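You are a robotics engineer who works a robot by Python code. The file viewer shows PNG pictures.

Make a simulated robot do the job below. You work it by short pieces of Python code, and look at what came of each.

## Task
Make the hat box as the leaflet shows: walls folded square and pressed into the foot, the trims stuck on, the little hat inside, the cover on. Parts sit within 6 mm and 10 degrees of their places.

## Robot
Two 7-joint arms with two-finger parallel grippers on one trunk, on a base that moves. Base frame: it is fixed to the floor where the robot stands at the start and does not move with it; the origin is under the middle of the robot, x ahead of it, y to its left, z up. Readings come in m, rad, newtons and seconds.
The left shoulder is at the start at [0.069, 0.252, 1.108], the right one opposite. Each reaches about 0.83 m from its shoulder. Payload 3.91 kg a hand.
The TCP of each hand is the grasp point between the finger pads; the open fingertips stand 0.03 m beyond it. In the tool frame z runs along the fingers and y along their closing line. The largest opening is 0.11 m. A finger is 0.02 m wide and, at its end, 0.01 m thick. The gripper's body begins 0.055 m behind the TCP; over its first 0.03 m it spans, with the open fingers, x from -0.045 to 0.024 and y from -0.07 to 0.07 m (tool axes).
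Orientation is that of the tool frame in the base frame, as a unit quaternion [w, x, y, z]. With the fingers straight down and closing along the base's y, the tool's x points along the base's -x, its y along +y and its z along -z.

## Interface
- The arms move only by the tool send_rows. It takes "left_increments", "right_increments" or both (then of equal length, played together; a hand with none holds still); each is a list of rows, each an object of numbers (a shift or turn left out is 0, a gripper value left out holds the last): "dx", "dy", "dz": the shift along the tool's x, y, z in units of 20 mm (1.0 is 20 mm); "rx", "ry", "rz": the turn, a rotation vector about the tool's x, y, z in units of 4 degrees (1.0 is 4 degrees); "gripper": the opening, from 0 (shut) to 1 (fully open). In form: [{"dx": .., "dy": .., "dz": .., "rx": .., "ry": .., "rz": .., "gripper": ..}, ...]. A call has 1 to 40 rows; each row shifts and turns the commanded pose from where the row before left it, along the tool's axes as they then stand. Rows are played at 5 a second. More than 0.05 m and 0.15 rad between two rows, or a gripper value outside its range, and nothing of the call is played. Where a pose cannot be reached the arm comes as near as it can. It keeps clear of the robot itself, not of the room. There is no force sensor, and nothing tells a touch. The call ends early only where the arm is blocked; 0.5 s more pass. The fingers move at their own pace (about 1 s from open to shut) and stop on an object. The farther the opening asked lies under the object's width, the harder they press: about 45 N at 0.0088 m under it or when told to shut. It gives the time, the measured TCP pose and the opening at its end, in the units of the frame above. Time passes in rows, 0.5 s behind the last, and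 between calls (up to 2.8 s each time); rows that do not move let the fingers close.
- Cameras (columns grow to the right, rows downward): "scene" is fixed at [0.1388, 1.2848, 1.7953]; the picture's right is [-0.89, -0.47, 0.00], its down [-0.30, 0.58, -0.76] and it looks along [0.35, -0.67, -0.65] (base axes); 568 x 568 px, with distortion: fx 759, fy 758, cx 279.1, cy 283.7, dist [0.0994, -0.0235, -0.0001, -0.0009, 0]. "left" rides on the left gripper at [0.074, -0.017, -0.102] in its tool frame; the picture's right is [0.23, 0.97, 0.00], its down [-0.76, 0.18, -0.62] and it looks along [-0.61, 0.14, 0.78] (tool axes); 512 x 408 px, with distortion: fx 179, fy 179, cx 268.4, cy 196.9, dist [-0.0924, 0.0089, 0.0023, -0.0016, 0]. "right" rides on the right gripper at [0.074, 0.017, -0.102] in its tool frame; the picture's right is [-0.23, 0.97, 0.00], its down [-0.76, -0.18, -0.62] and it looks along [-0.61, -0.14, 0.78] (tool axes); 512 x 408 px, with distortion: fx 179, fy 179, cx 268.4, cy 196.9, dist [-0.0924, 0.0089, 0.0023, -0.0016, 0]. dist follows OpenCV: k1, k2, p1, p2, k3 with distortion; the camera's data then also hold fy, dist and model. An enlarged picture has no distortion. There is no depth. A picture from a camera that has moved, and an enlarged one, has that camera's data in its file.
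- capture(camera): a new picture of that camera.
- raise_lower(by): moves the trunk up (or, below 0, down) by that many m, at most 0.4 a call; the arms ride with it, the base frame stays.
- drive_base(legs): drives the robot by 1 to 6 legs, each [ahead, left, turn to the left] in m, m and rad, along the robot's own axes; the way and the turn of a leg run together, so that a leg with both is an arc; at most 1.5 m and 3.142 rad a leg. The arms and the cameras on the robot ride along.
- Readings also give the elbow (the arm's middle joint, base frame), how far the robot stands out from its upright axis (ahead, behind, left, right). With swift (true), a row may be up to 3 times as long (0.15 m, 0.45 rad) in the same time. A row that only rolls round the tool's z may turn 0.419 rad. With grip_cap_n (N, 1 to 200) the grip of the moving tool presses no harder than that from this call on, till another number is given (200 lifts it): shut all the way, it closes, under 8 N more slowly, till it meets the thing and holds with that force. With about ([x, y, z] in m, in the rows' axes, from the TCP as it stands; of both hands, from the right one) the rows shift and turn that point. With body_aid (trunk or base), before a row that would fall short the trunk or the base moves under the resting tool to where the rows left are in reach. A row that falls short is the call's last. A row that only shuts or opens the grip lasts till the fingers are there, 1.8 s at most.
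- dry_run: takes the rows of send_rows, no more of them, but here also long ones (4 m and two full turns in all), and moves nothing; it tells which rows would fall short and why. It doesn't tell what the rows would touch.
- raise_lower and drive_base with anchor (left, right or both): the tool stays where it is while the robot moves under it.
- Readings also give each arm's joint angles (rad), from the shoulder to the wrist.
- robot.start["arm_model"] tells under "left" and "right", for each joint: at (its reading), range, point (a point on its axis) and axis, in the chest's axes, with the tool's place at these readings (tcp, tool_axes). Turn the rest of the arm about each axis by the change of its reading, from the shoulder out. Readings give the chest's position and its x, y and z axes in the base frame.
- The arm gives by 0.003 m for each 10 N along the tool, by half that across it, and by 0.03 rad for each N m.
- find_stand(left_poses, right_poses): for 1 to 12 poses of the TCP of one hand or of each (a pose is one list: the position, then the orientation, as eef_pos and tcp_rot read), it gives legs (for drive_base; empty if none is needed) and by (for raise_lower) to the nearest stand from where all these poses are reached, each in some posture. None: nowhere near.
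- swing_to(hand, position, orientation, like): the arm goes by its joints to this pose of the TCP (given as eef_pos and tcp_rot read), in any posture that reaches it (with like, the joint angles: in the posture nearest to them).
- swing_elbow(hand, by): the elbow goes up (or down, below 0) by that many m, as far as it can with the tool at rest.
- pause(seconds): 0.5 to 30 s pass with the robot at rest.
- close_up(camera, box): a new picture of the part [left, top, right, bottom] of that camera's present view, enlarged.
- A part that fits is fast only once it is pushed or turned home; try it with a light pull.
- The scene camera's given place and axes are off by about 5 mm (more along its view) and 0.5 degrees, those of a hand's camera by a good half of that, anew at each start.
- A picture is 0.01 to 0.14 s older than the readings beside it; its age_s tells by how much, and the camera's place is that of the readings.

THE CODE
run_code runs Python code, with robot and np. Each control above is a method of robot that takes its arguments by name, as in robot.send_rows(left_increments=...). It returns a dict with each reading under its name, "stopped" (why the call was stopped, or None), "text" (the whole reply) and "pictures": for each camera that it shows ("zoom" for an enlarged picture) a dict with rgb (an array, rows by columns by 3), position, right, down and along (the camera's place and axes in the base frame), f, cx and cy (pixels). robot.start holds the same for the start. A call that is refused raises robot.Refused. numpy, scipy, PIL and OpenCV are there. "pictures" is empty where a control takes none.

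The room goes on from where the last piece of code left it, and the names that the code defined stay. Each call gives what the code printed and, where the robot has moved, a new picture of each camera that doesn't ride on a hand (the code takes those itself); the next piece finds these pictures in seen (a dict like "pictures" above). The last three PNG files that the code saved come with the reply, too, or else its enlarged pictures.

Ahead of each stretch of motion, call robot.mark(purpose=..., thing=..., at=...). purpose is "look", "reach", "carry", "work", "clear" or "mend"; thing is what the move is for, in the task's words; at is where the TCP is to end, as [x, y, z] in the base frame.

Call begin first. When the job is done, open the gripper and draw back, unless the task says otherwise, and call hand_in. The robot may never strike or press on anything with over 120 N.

Request:
begin()

```text
The code runs in /workdir/runs/start0.
t: 0.0
left_eef_pos: [0.3299, 0.3353, 1.1382]
left_tcp_rot: [0.0, -0.001, 1.0, 0.0]
left_grip_width: 0.1102
left_joint angles: [0.604, 2.208, 0.363, 2.175, -0.798, 1.539, -2.457]
left_elbow: [0.0785, 0.5091, 1.3164]
right_eef_pos: [0.4167, -0.3908, 1.1552]
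right_tcp_rot: [0.0, 0.001, 1.0, 0.0]
right_grip_width: 0.1101
right_joint angles: [0.326, 2.218, 0.471, 1.812, -0.897, 1.62, -2.667]
right_elbow: [0.1354, -0.5082, 1.3108]
trunk travel left (down, up): [-0.373, 0.141]
robot x, y, heading: [-0.0001, -0.0008, 0.001]
stands out: [0.467, 0.3, 0.594, 0.589]
chest position: [0.0519, 0.0004, 1.1195]
chest axes: [[0.8735, 0.0, -0.4869], [0.0, 1.0, 0.0], [0.4869, 0.0, 0.8735]]
at 0 s; pictures: scene
```

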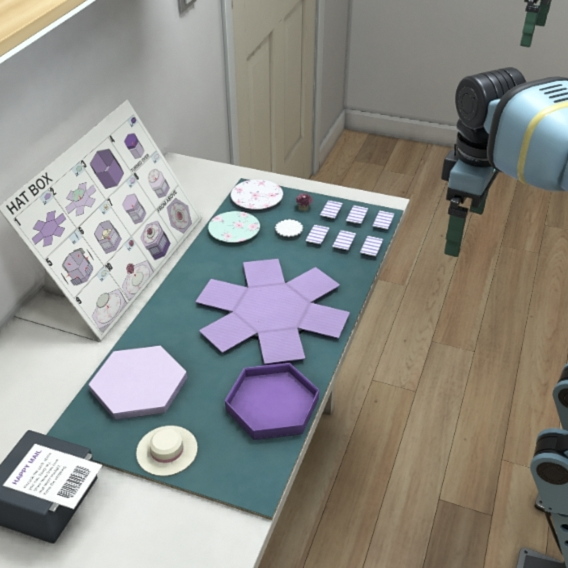

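```python
from PIL import Image
print(robot.start.keys())
r=robot.close_up(camera="scene", box=[0,95,205,345])
z=r['pictures']['zoom']; print({k:v for k,v in z.items() if k!='rgb'}, z['rgb'].shape)
Image.fromarray(z['rgb']).save('leaf.png')
r=robot.close_up(camera="scene", box=[190,165,410,385])
Image.fromarray(r['pictures']['zoom']['rgb']).save('parts.png')
r=robot.close_up(camera="scene", box=[80,280,340,540])
Image.fromarray(r['pictures']['zoom']['rgb']).save('parts2.png')
print(robot.start['arm_model'])
print(robot.start['pictures']['scene'].keys())
```

```text
dict_keys(['stopped', 'text', 't', 'left_eef_pos', 'left_tcp_rot', 'left_grip_width', 'left_joint angles', 'left_elbow', 'right_eef_pos', 'right_tcp_rot', 'right_grip_width', 'right_joint angles', 'right_elbow', 'trunk travel left (down, up)', 'robot x, y, heading', 'stands out', 'chest position', 'chest axes', 'pictures', 'arm_model'])
{'position': array([0.1388, 1.2848, 1.7953]), 'right': array([-0.8852, -0.4652,  0.    ]), 'down': array([-0.3028,  0.5762, -0.7592]), 'along': array([ 0.3532, -0.672 , -0.6509]), 'f': 1732.2, 'cx': 655.6, 'cy': 428.1, 'age_s': 0.111} (568, 568, 3)
{'left': {'at': [0.60353, 2.20784, 0.36285, 2.17538, -0.79709, 1.53903, -2.45742], 'range': [[-1.15192, 2.96706], [-0.40143, 2.56563], [-2.56563, 2.56563], [0.03491, 2.51327], [-2.86234, 2.86234], [-2.00713, 2.00713], [-3.00197, 3.00197]], 'point': [[0.02, 0.182, 0.0], [0.02, 0.252, 0.0], [-0.0137, 0.3323, 0.0489], [-0.0741, 0.5132, 0.1859], [-0.0041, 0.4674, 0.2456], [0.1405, 0.3357, 0.319], [0.1673, 0.3357, 0.2711]], 'axis': [[0.0, -1.0, 0.0], [0.8233, 0.0, 0.5676], [0.3376, -0.8039, -0.4897], [0.7188, 0.5561, -0.4173], [-0.6919, 0.6307, -0.3515], [0.5507, 0.7758, 0.3079], [-0.4886, 0.0005, 0.8725]], 'slides': [False, False, False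, False, False, False, False], 'tcp': [0.2333, 0.3356, 0.1533], 'tool_axes': [[-0.8725, -0.0013, -0.4886], [-0.0009, 1.0, -0.0011], [0.4886, -0.0005, -0.8725]]}, 'right': {'at': [0.32707, 2.21831, 0.47159, 1.81095, -0.89745, 1.61967, -2.66756], 'range': [[-1.15192, 2.96706], [-0.40143, 2.56563], [-2.56563, 2.56563], [0.03491, 2.51327], [-2.86234, 2.86234], [-2.00713, 2.00713], [-3.00197, 3.00197]], 'point': [[0.02, -0.182, 0.0], [0.02, -0.252, 0.0], [0.0007, -0.3316, 0.057], [-0.0227, -0.5092, 0.209], [0.0508, -0.4857, 0.2769], [0.208, -0.3904, 0.3762], [0.2348, -0.3904, 0.3281]], 'axis': [[0.0, -1.0, 0.0], [-0.947, 0.0, -0.3212], [-0.1938, -0.7976, 0.5713], [-0.6585, 0.5374, 0.5269], [0.7524, 0.456, 0.4754], [-0.3988, 0.8897, -0.2222], [0.4868, 0.0, -0.8735]], 'slides': [False, False, False, False, False, False, False], 'tcp': [0.3005, -0.3904, 0.2102], 'tool_axes': [[-0.8735, 0.0, -0.4868], [0.0, 1.0, 0.0], [0.4868, 0.0, -0.8735]]}}
dict_keys(['position', 'right', 'down', 'along', 'f', 'cx', 'cy', 'fy', 'dist', 'model', 'age_s', 'rgb'])
at 0 s; pictures: leaf.png, parts.png, parts2.png
```

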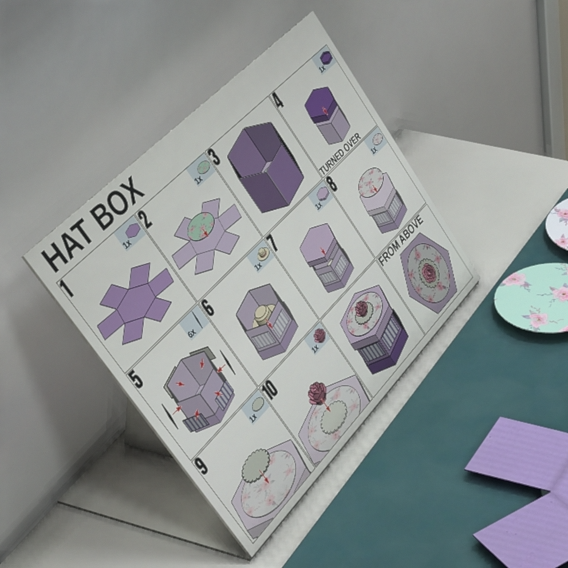

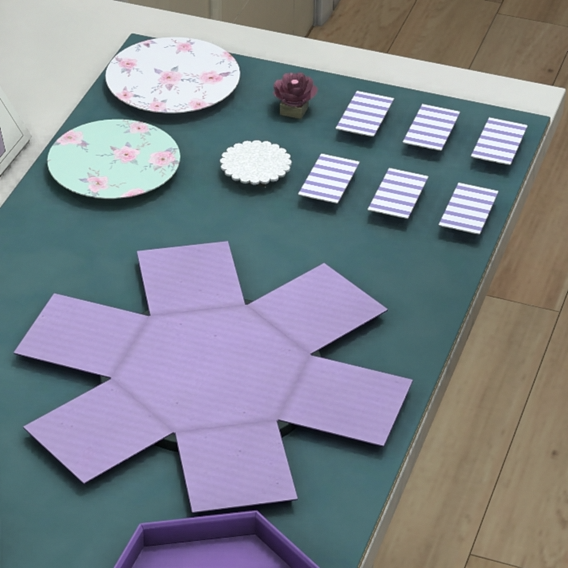

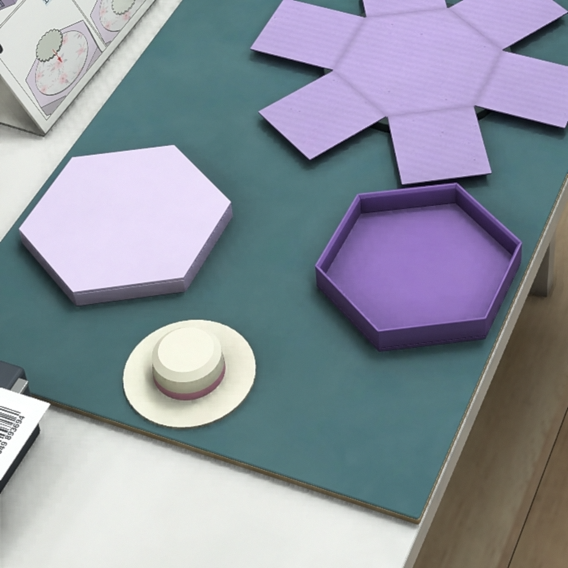

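```python
import cv2
def zoom(cam, box, name=None):
    r=robot.close_up(camera=cam, box=[int(b) for b in box])
    z=r['pictures']['zoom']
    if name: Image.fromarray(z['rgb']).save(name)
    return z
def ray(p,u,v):
    if 'dist' in p and p['dist'] is not None:
        K=np.array([[p['f'],0,p['cx']],[0,p.get('fy',p['f']),p['cy']],[0,0,1]])
        xy=cv2.undistortPointsIter(np.array([[[u,v]]],float),K,np.array(p['dist'],float),None,None,(cv2.TERM_CRITERIA_COUNT|cv2.TERM_CRITERIA_EPS,50,1e-9))[0,0]
    else:
        xy=np.array([(u-p['cx'])/p['f'],(v-p['cy'])/p['f']])
    d=xy[0]*np.array(p['right'])+xy[1]*np.array(p['down'])+np.array(p['along'])
    return np.array(p['position']),d/np.linalg.norm(d)
def hit(p,u,v,z):
    o,d=ray(p,u,v); return o+d*(z-o[2])/d[2]
def proj(p,X):
    X=np.atleast_2d(np.array(X,float)); q=X-np.array(p['position'])
    c=np.stack([q@np.array(p['right']),q@np.array(p['down']),q@np.array(p['along'])],1)
    x=c[:,0]/c[:,2]; y=c[:,1]/c[:,2]
    if 'dist' in p and p['dist'] is not None:
        k1,k2,p1,p2,k3=p['dist']; r2=x*x+y*y; s=1+k1*r2+k2*r2**2+k3*r2**3
        x,y=x*s+2*p1*x*y+p2*(r2+2*x*x), y*s+p1*(r2+2*y*y)+2*p2*x*y
    return np.stack([x*p['f']+p['cx'], y*p.get('fy',p['f'])+p['cy']],1)
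z0=zoom('scene',[0,95,205,345])
# leaflet corners in z0
c=np.array([[22,258],[313,11],[477,285],[251,558]],float)
dirs=np.array([ray(z0,*q)[1] for q in c]); P=np.array(z0['position'])+dirs
W,H=1600,1250
def rect(z):
    src=proj(z,P).astype(np.float32)
    M=cv2.getPerspectiveTransform(src,np.float32([[0,0],[W,0],[W,H],[0,H]]))
    return cv2.warpPerspective(z['rgb'].astype(np.float32),M,(W,H),flags=cv2.INTER_CUBIC), cv2.warpPerspective(np.pad(np.ones((548,548),np.float32),10),M,(W,H))
acc=np.zeros((H,W,3));wt=np.zeros((H,W))
for x in range(0,130,40):
    for y in range(95,270,40):
        z=zoom('scene',[x,y,x+94,y+94]); a,m=rect(z); acc+=a*m[...,None]; wt+=m
img=(acc/np.maximum(wt,1e-6)[...,None]).clip(0,255).astype(np.uint8)
Image.fromarray(img).save('leaf_rect.png')
```

```text
at 0 s; pictures: leaf_rect.png
```

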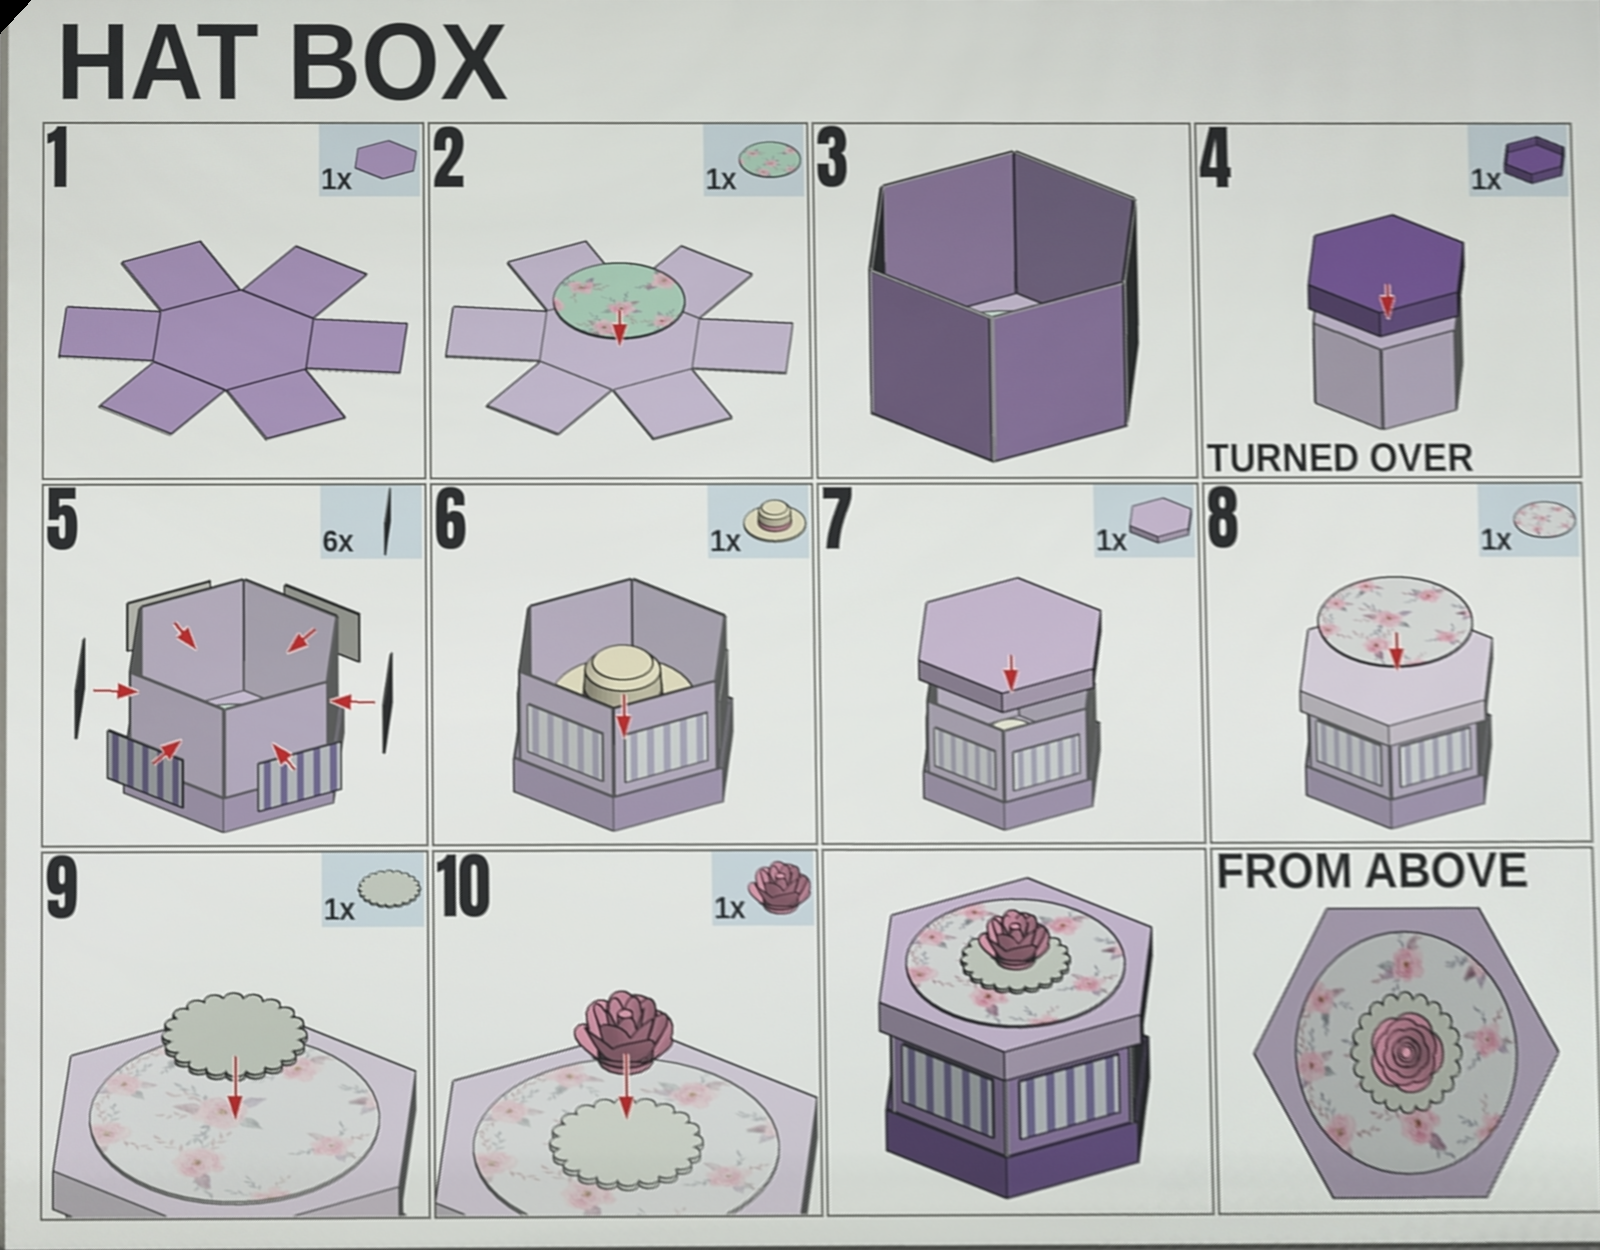

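```python
zA=zoom('scene',[300,180,400,280],'a.png')
zB=zoom('scene',[200,165,320,285],'b.png')
zC=zoom('scene',[185,235,360,410],'c.png')
```

```text
at 0 s; pictures: a.png, b.png, c.png
```

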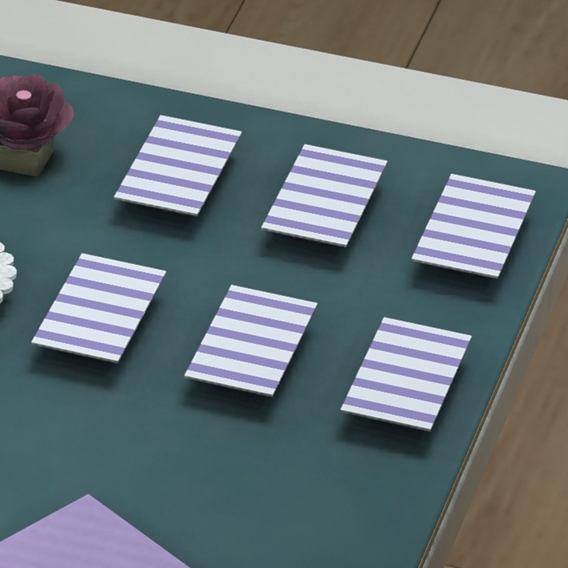

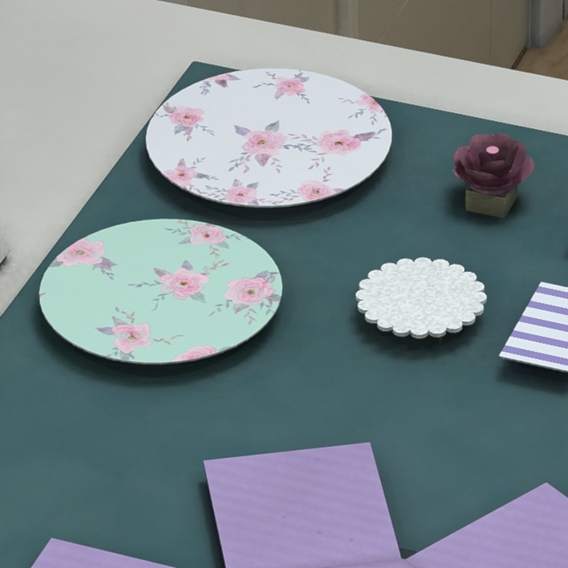

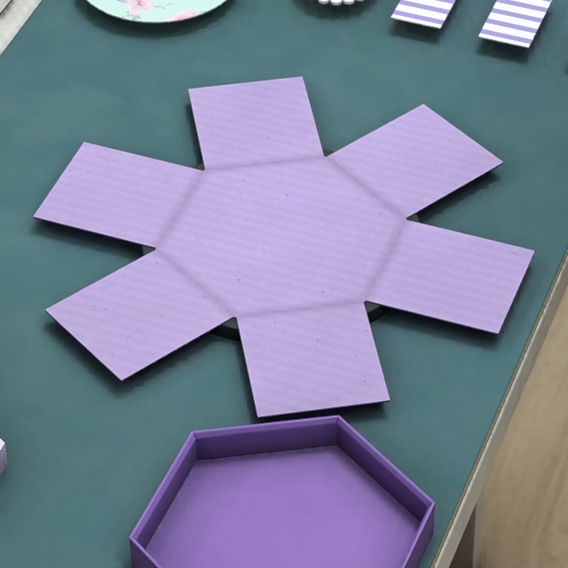

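```python
def cap(cam,name=None,s=1):
    r=robot.capture(camera=cam); p=r['pictures'][cam]
    if name:
        im=Image.fromarray(p['rgb']); im=im.resize((im.width*s,im.height*s),Image.LANCZOS); im.save(name)
    return p
L0=cap('left','l.png',2); R0=cap('right','r.png',2); S0=cap('scene','s.png',2)
for p in (L0,R0,S0): print({k:v for k,v in p.items() if k!='rgb'})
```

```text
{'position': array([0.2557, 0.3195, 1.2415]), 'right': array([-2.283e-01,  9.736e-01,  4.000e-04]), 'down': array([0.7603, 0.178 , 0.6246]), 'along': array([ 0.608 ,  0.1428, -0.7809]), 'f': 179.0, 'cx': 268.4, 'cy': 196.9, 'fy': 179.0, 'dist': array([-0.0924,  0.0089,  0.0023, -0.0016,  0.    ]), 'model': 'radial', 'age_s': 0.128}
{'position': array([ 0.3433, -0.3749,  1.2591]), 'right': array([ 2.268e-01,  9.739e-01, -4.000e-04]), 'down': array([ 0.7614, -0.1771,  0.6236]), 'along': array([ 0.6072, -0.1418, -0.7818]), 'f': 179.0, 'cx': 268.4, 'cy': 196.9, 'fy': 179.0, 'dist': array([-0.0924,  0.0089,  0.0023, -0.0016,  0.    ]), 'model': 'radial', 'age_s': 0.13}
{'position': array([0.1388, 1.2848, 1.7953]), 'right': array([-0.8852, -0.4652,  0.    ]), 'down': array([-0.3028,  0.5762, -0.7592]), 'along': array([ 0.3532, -0.672 , -0.6509]), 'f': 759.0, 'cx': 279.1, 'cy': 283.7, 'fy': 758.0, 'dist': array([ 0.0994, -0.0235, -0.0001, -0.0009,  0.    ]), 'model': 'radial', 'age_s': 0.111}
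at 0 s; pictures: l.png, r.png, s.png
```

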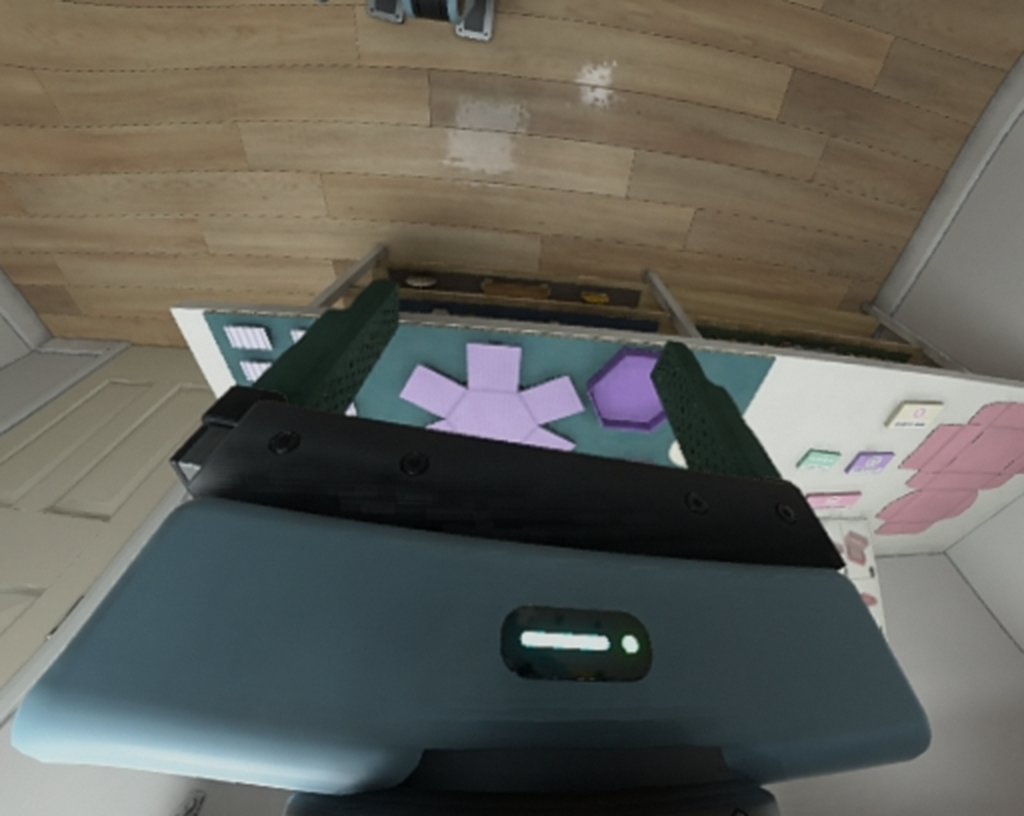

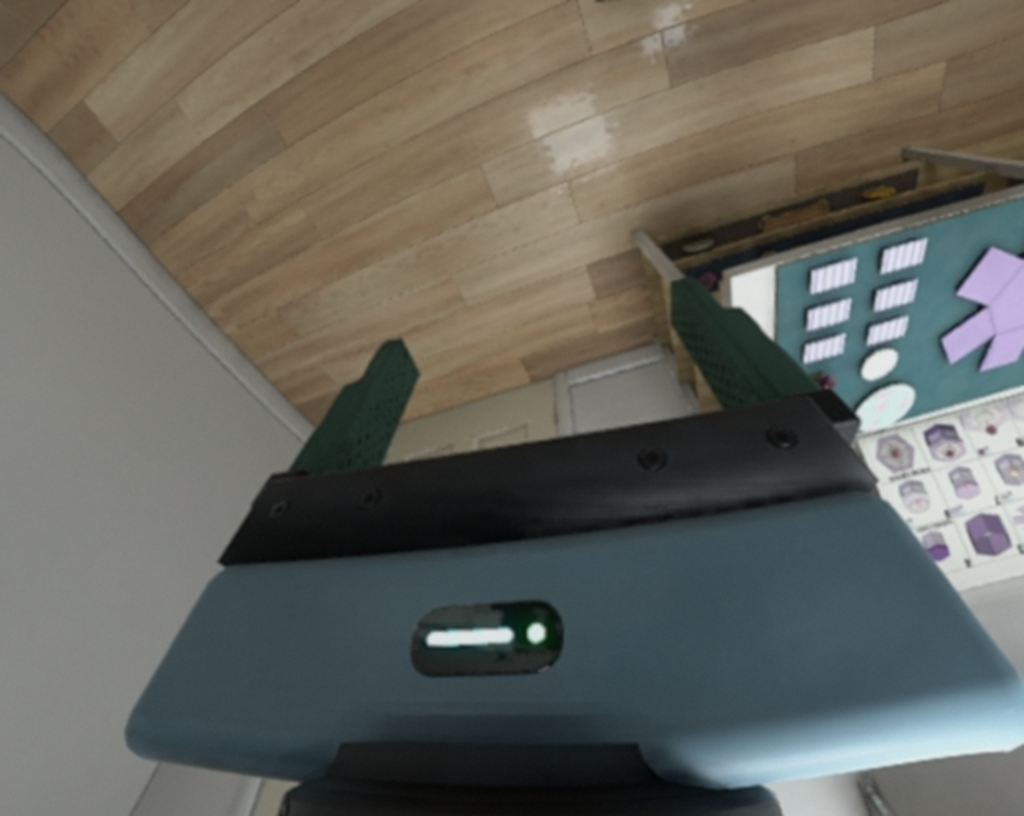

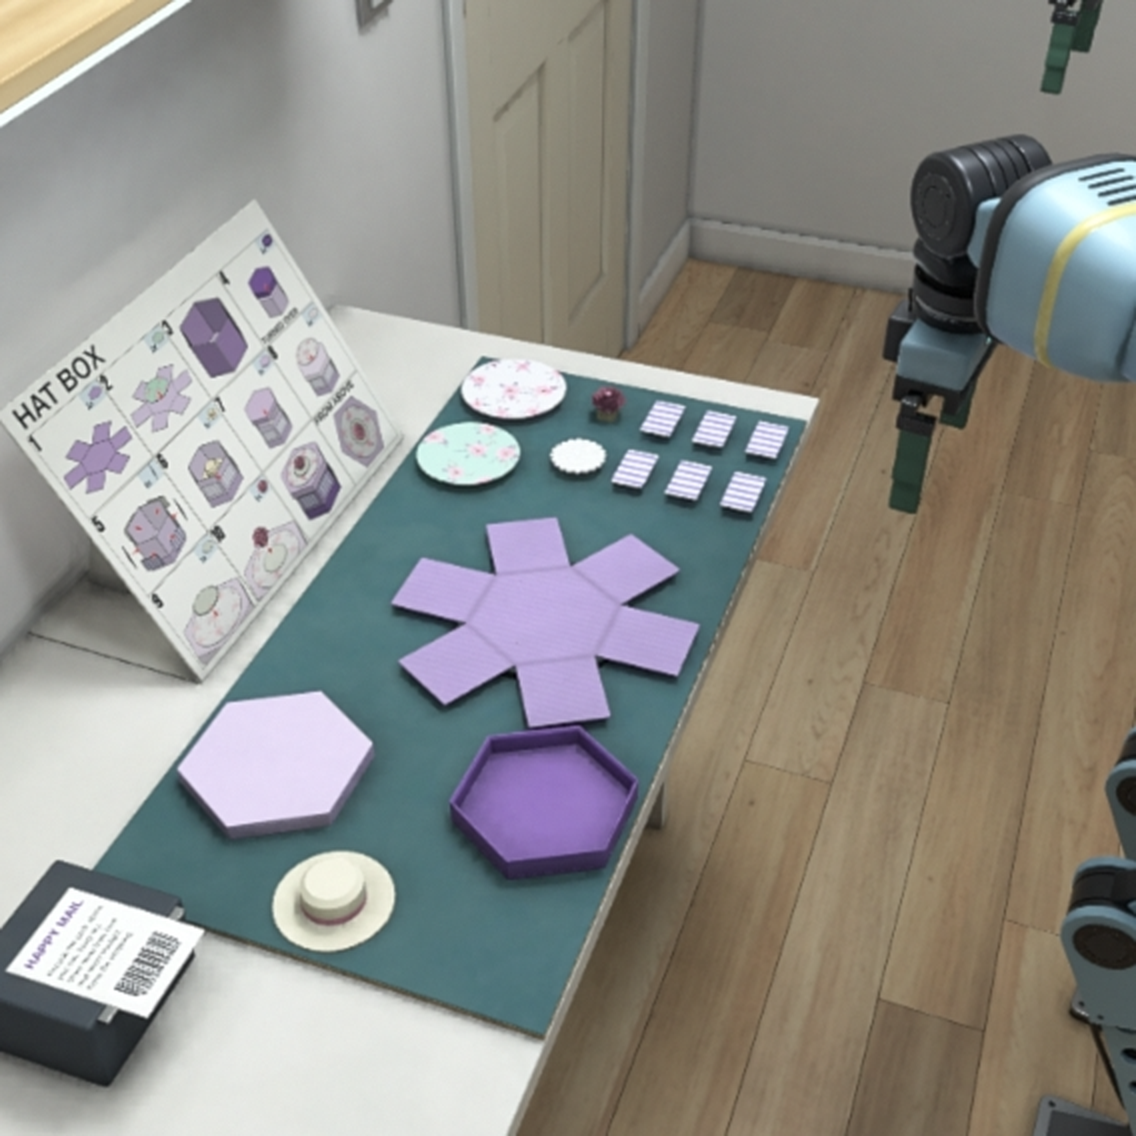

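```python
zl=zoom('left',[190,130,350,290],'a.png')
zr=zoom('right',[390,105,510,225],'b.png')
zl2=zoom('left',[80,130,170,220],'c.png')
```

```text
at 0 s; pictures: a.png, b.png, c.png
```

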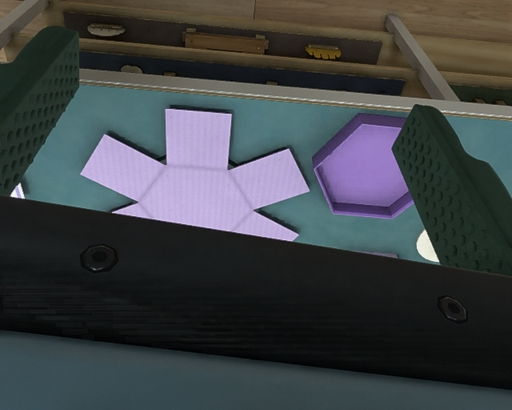

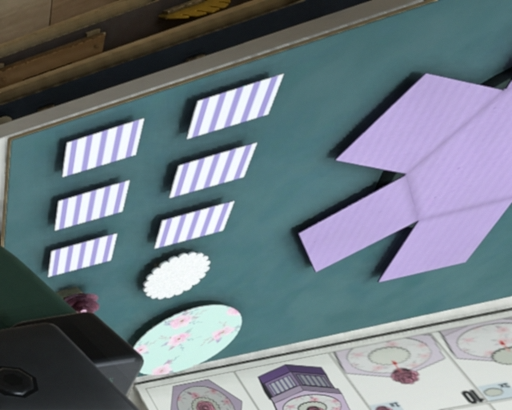

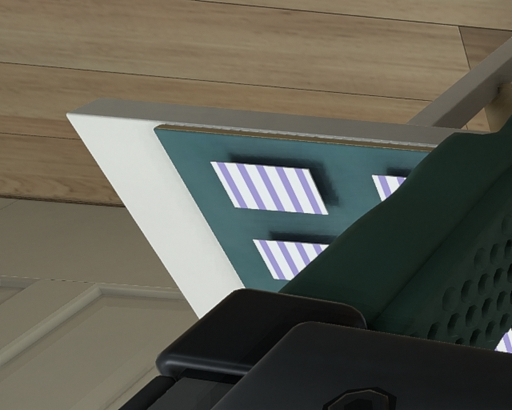

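```python
np.set_printoptions(precision=4,suppress=True,linewidth=150)
def tri(*obs):
    A=np.zeros((3,3));b=np.zeros(3);rs=[]
    for p,u,v in obs:
        o,d=ray(p,u,v); M=np.eye(3)-np.outer(d,d); A+=M;b+=M@o; rs.append((o,M))
    X=np.linalg.solve(A,b)
    return X,[round(float(np.linalg.norm(M@(X-o))),4) for o,M in rs]
print('blank')
print(tri((zC,534,251),(zl,166,108)))
print(tri((zC,499,333),(zl,232,113)))
print(tri((zC,503,162),(zl,106,133),(zr,426,73)))
print(tri((zC,424,104),(zl,80,174),(zr,336,160)))
print(tri((zC,302,77),(zr,298,234)))
print(tri((zC,189,89),(zr,316,271)))
print(tri((zC,85,142),(zr,379,282)))
print(tri((zC,34,217),(zr,466,262)))
print(tri((zC,389,401),(zl,290,148)))
print(tri((zC,257,417),(zl,311,196)))
print('panel')
print(tri((zA,535,191),(zr,66,142),(zl2,210,162)))
print(tri((zA,499,277),(zr,144,118),(zl2,308,168)))
print(tri((zA,412,260),(zr,136,155),(zl2,328,214)))
print(tri((zA,451,174),(zr,62,177),(zl2,235,208)))
print(tri((zA,430,430),(zr,283,74)))
print(tri((zA,32,342),(zr,223,230)))
print('mat corner',tri((S0,403,211),(zr,9,139),(zl2,155,129)))
print('table corner',tri((S0,409,199.5),(zl2,66,114)))
```

```text
blank
(array([0.5154, 0.2861, 0.8193]), [0.0035, 0.0035])
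(array([0.5053, 0.3579, 0.8193]), [0.0033, 0.0033])
(array([0.5675, 0.2206, 0.8177]), [0.0057, 0.0018, 0.0042])
(array([0.6352, 0.1916, 0.8184]), [0.0069, 0.0024, 0.0046])
(array([0.7154, 0.201 , 0.8168]), [0.006, 0.006])
(array([0.7722, 0.2454, 0.8171]), [0.0056, 0.0056])
(array([0.8034, 0.3203, 0.8176]), [0.0061, 0.0061])
(array([0.7941, 0.3935, 0.8176]), [0.0061, 0.0061])
(array([0.5366, 0.434 , 0.8193]), [0.0031, 0.0031])
(array([0.5954, 0.4799, 0.8243]), [0.0061, 0.0061])
panel
(array([ 0.5615, -0.057 ,  0.8193]), [0.007, 0.0034, 0.0037])
(array([0.5529, 0.0031, 0.8196]), [0.0069, 0.0044, 0.0025])
(array([0.5869, 0.0078, 0.8199]), [0.0075, 0.0048, 0.0028])
(array([ 0.5952, -0.0522,  0.8199]), [0.0075, 0.0041, 0.0036])
(array([0.5395, 0.1025, 0.8186]), [0.0054, 0.0054])
(array([0.6912, 0.1214, 0.8191]), [0.0058, 0.0058])
mat corner (array([ 0.5549, -0.0979,  0.803 ]), [0.0071, 0.0031, 0.0041])
table corner (array([ 0.5526, -0.14  ,  0.809 ]), [0.0045, 0.0045])
at 0 s; pictures: none, as the robot has not moved
```

```python
def tiles(cam,box,size=95,step=80):
    out=[]
    xs=list(range(box[0],max(box[0]+1,box[2]-size+step),step)); ys=list(range(box[1],max(box[1]+1,box[3]-size+step),step))
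    Wd,Hd=(568,568) if cam=='scene' else (512,408)
    for x in xs:
        for y in ys:
            x_=min(x,Wd-size); y_=min(y,Hd-size)
            out.append(zoom(cam,[x_,y_,x_+size,y_+size]))
    return out
T0=tiles('scene',[60,160,420,530])
def topdown(ps,x0,x1,y0,y1,z,res=0.0005,grid=0.05):
    xs=np.arange(x1,x0,-res); ys=np.arange(y1,y0,-res)
    X,Y=np.meshgrid(xs,ys,indexing='ij'); Pw=np.stack([X.ravel(),Y.ravel(),np.full(X.size,z)],1)
    acc=np.zeros(X.shape+(3,)); wt=np.zeros(X.shape)
    for p in ps:
        uv=proj(p,Pw).astype(np.float32); u=uv[:,0].reshape(X.shape); v=uv[:,1].reshape(X.shape)
        h,w=p['rgb'].shape[:2]
        m=np.clip(np.minimum(np.minimum(u-3,w-4-u),np.minimum(v-3,h-4-v)),0,30)
        acc+=cv2.remap(p['rgb'],u,v,cv2.INTER_CUBIC)*m[...,None]; wt+=m
    img=(acc/np.maximum(wt,1e-6)[...,None]).clip(0,255).astype(np.uint8)
    if grid:
        for gx in np.arange(np.ceil(x0/grid)*grid,x1,grid):
            r=int(round((x1-gx)/res)); cv2.line(img,(0,r),(12,r),(255,255,0),1); cv2.putText(img,'%.2f'%gx,(14,r+4),0,0.4,(255,255,0),1)
            for gy in np.arange(np.ceil(y0/grid)*grid,y1,grid):
                c=int(round((y1-gy)/res)); cv2.circle(img,(c,r),1,(255,0,0),-1)
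        for gy in np.arange(np.ceil(y0/grid)*grid,y1,grid):
            c=int(round((y1-gy)/res)); cv2.line(img,(c,0),(c,12),(255,255,0),1); cv2.putText(img,'%.2f'%gy,(c-14,24),0,0.4,(255,255,0),1)
    return img
Image.fromarray(topdown(T0,0.4,0.95,-0.15,0.8,0.818,res=0.000625)).save('top.png')
```

```text
at 0 s; pictures: top.png
```

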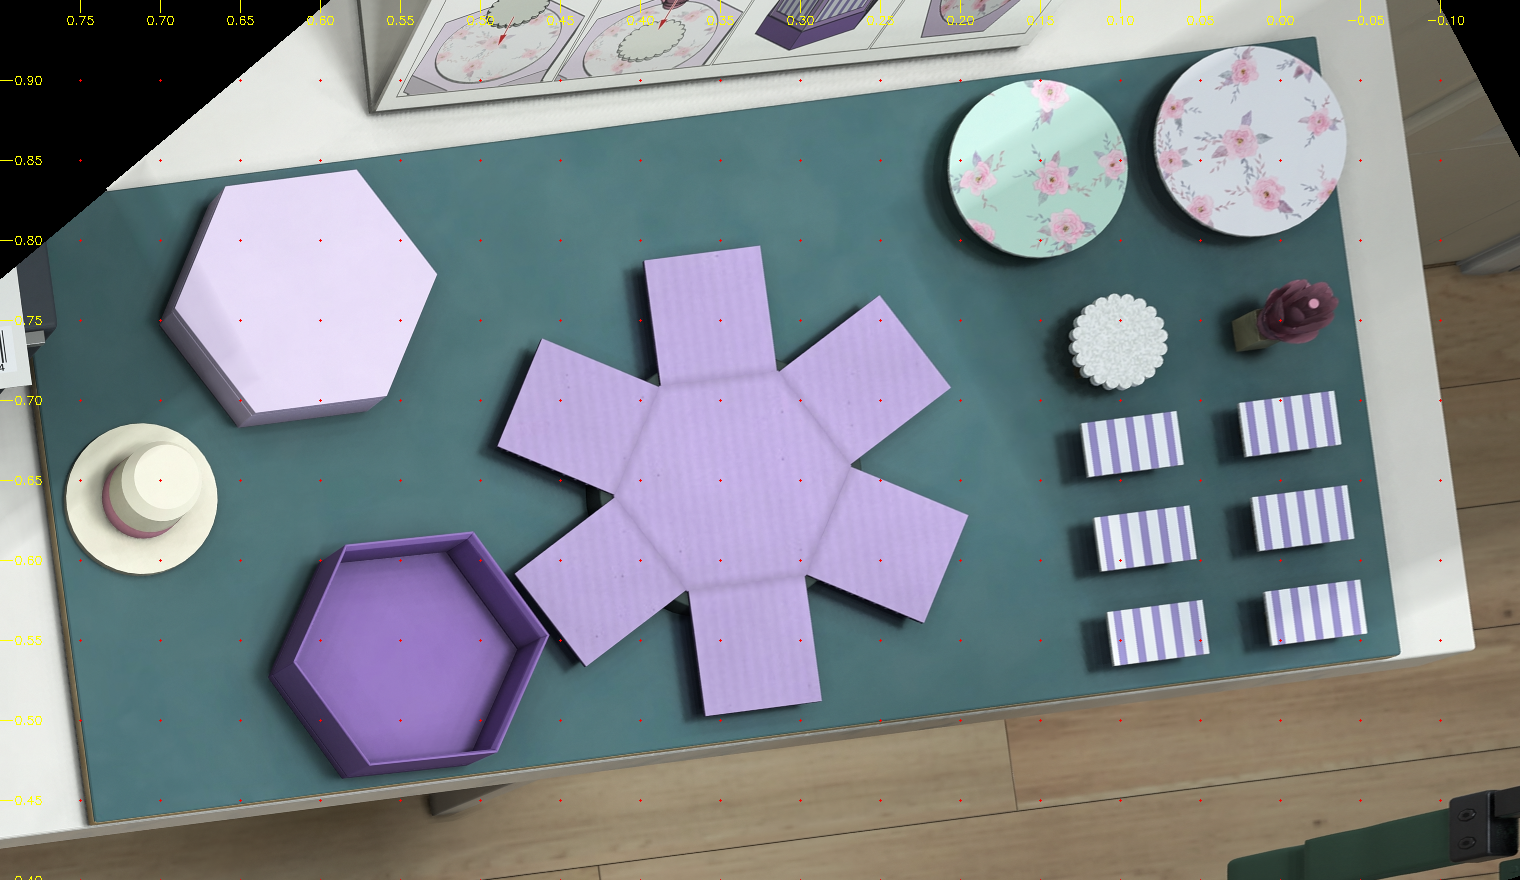

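```python
def mosaic(ims,name,cols=2,gain=None):
    h=max(i.shape[0] for i in ims); w=max(i.shape[1] for i in ims)
    rows=(len(ims)+cols-1)//cols
    M=np.zeros((rows*h,cols*w,3),np.uint8)
    for k,i in enumerate(ims): M[(k//cols)*h:(k//cols)*h+i.shape[0],(k%cols)*w:(k%cols)*w+i.shape[1]]=i
    if gain: M=(255*(M/255.)**gain).astype(np.uint8)
    Image.fromarray(M).save(name)
a=zoom('scene',[240,305,310,375]); b=zoom('scene',[85,335,195,445]); c=zoom('scene',[128,415,208,495]); d=zoom('scene',[215,345,325,455])
mosaic([a['rgb'],b['rgb'],c['rgb'],d['rgb']],'a.png',gain=0.7)
e=zoom('scene',[415,170,510,265]); f=zoom('scene',[495,0,568,73]); g=zoom('scene',[275,180,335,240]); h=zoom('left',[215,165,285,235])
mosaic([e['rgb'],f['rgb'],g['rgb'],h['rgb']],'b.png',gain=0.7)
i=zoom('left',[130,125,230,225]); j=zoom('left',[310,155,410,255]); k=zoom('right',[130,150,230,250]); l=zoom('right',[320,125,420,225])
mosaic([i['rgb'],j['rgb'],k['rgb'],l['rgb']],'c.png',gain=0.6)
```

```text
at 0 s; pictures: a.png, b.png, c.png
```

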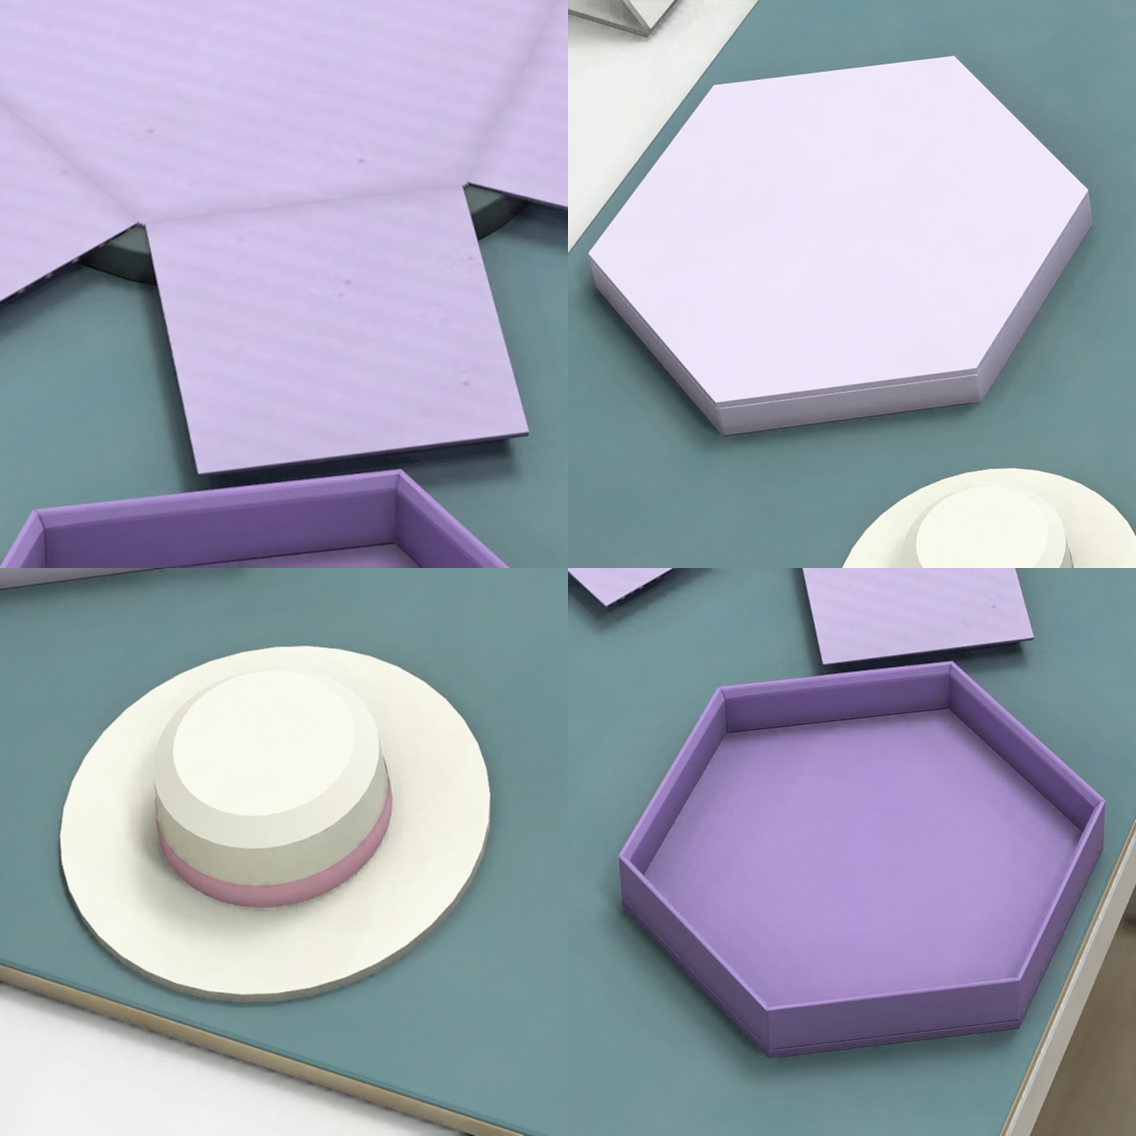

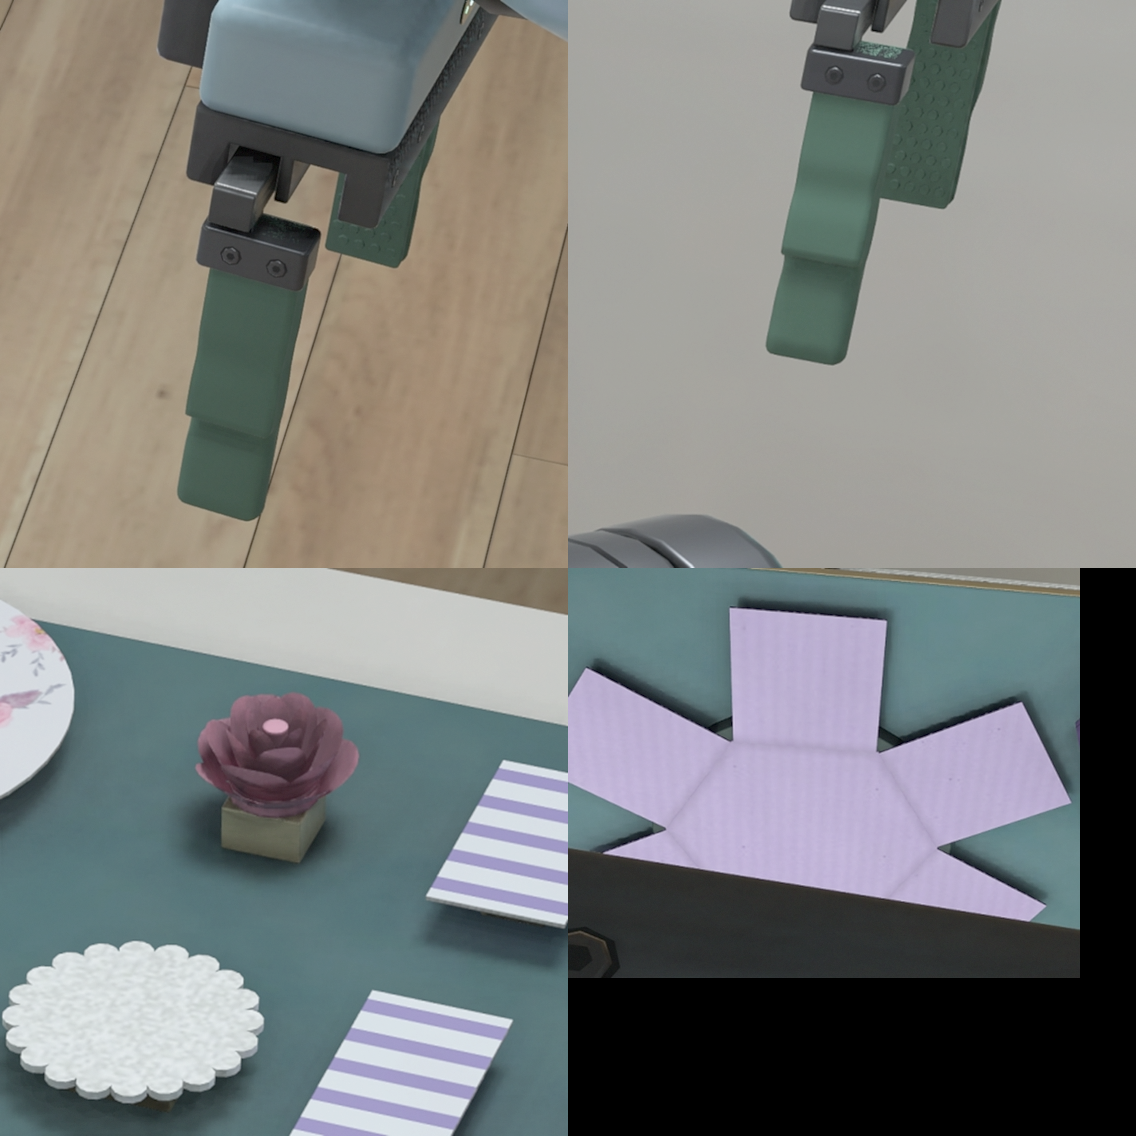

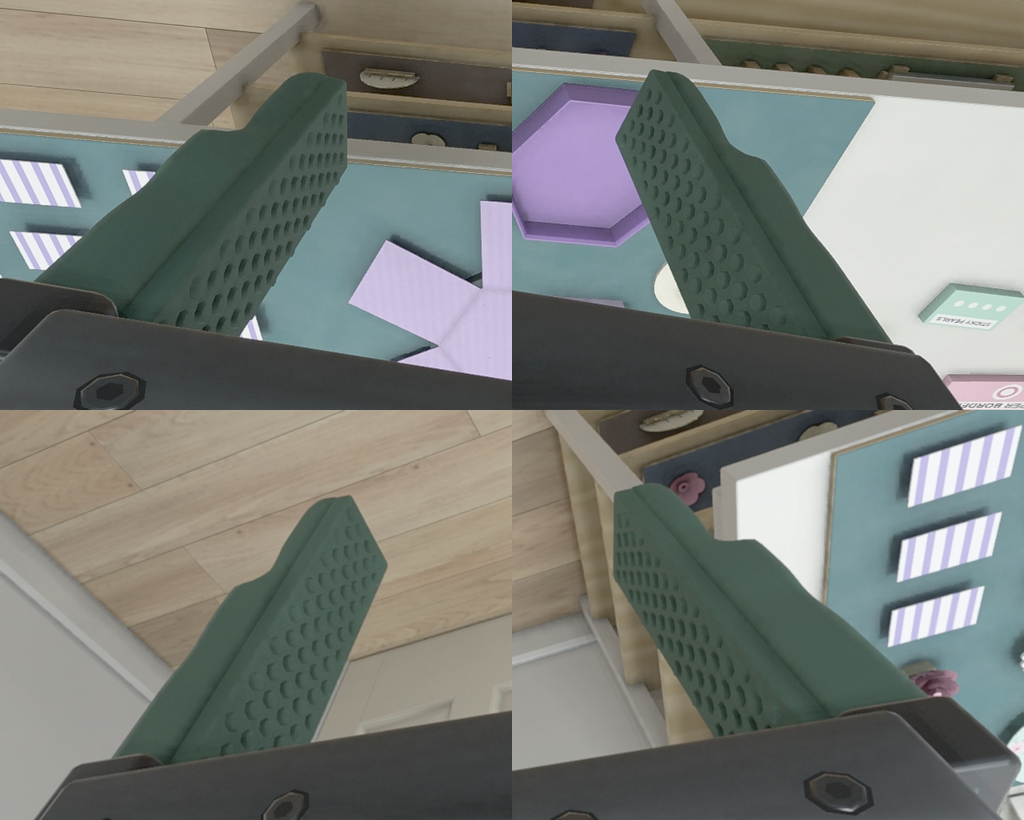

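```python
from scipy.spatial.transform import Rotation as Rot, Slerp
def q2R(q): return Rot.from_quat([q[1],q[2],q[3],q[0]]).as_matrix()
def R2q(R):
    q=Rot.from_matrix(R).as_quat(); return [float(q[3]),float(q[0]),float(q[1]),float(q[2])]
ST=robot.start
def planeview(ps,O,U,V,u0,u1,v0,v1,res,grid=0.01,gain=None):
    us=np.arange(u0,u1,res); vs=np.arange(v0,v1,res)
    UU,VV=np.meshgrid(us,vs); Pw=np.array(O)+UU.ravel()[:,None]*np.array(U)+VV.ravel()[:,None]*np.array(V)
    acc=np.zeros(UU.shape+(3,)); wt=np.zeros(UU.shape)
    for p in ps:
        uv=proj(p,Pw).astype(np.float32); u=uv[:,0].reshape(UU.shape); v=uv[:,1].reshape(UU.shape)
        h,w=p['rgb'].shape[:2]
        m=np.clip(np.minimum(np.minimum(u-3,w-4-u),np.minimum(v-3,h-4-v)),0,30)
        m=m*(((Pw-np.array(p['position']))@np.array(p['along']))>0).reshape(UU.shape)
        acc+=cv2.remap(p['rgb'],u,v,cv2.INTER_CUBIC)*m[...,None]; wt+=m
    img=(acc/np.maximum(wt,1e-6)[...,None]).clip(0,255)
    if gain: img=255*(img/255)**gain
    img=img.astype(np.uint8)
    if grid:
        for gu in np.arange(np.ceil(u0/grid)*grid,u1,grid):
            c=int(round((gu-u0)/res)); cv2.putText(img,'%.0f'%(gu*1000),(c-10,12),0,0.35,(255,255,0),1)
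            for gv in np.arange(np.ceil(v0/grid)*grid,v1,grid):
                cv2.circle(img,(c,int(round((gv-v0)/res))),1,(255,0,0),-1)
        for gv in np.arange(np.ceil(v0/grid)*grid,v1,grid):
            cv2.putText(img,'%.0f'%(gv*1000),(0,int(round((gv-v0)/res))+4),0,0.35,(255,255,0),1)
    return img
RL=q2R(ST['left_tcp_rot']); pL=np.array(ST['left_eef_pos']); RR=q2R(ST['right_tcp_rot']); pR=np.array(ST['right_eef_pos'])
i1=planeview([zoom('left',[80,120,240,260]),zoom('left',[300,150,440,290])],pL+RL[:,0]*0.01,RL[:,1],-RL[:,2],-0.09,0.09,-0.045,0.07,0.0002,gain=0.6)
i2=planeview([zoom('right',[100,140,240,280]),zoom('right',[310,110,450,250])],pR+RR[:,0]*0.01,RR[:,1],-RR[:,2],-0.09,0.09,-0.045,0.07,0.0002,gain=0.6)
mosaic([i1,i2],'a.png',cols=1)
print(ST['text'])
print(ST['left_eef_pos'],ST['left_tcp_rot'])
```

```text
t: 0.0
left_eef_pos: [0.3299, 0.3353, 1.1382]
left_tcp_rot: [0.0, -0.001, 1.0, 0.0]
left_grip_width: 0.1102
left_joint angles: [0.604, 2.208, 0.363, 2.175, -0.798, 1.539, -2.457]
left_elbow: [0.0785, 0.5091, 1.3164]
right_eef_pos: [0.4167, -0.3908, 1.1552]
right_tcp_rot: [0.0, 0.001, 1.0, 0.0]
right_grip_width: 0.1101
right_joint angles: [0.326, 2.218, 0.471, 1.812, -0.897, 1.62, -2.667]
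right_elbow: [0.1354, -0.5082, 1.3108]
trunk travel left (down, up): [-0.373, 0.141]
robot x, y, heading: [-0.0001, -0.0008, 0.001]
stands out: [0.467, 0.3, 0.594, 0.589]
chest position: [0.0519, 0.0004, 1.1195]
chest axes: [[0.8735, 0.0, -0.4869], [0.0, 1.0, 0.0], [0.4869, 0.0, 0.8735]]
[0.3299, 0.3353, 1.1382] [0.0, -0.001, 1.0, 0.0]
at 0 s; pictures: a.png
```

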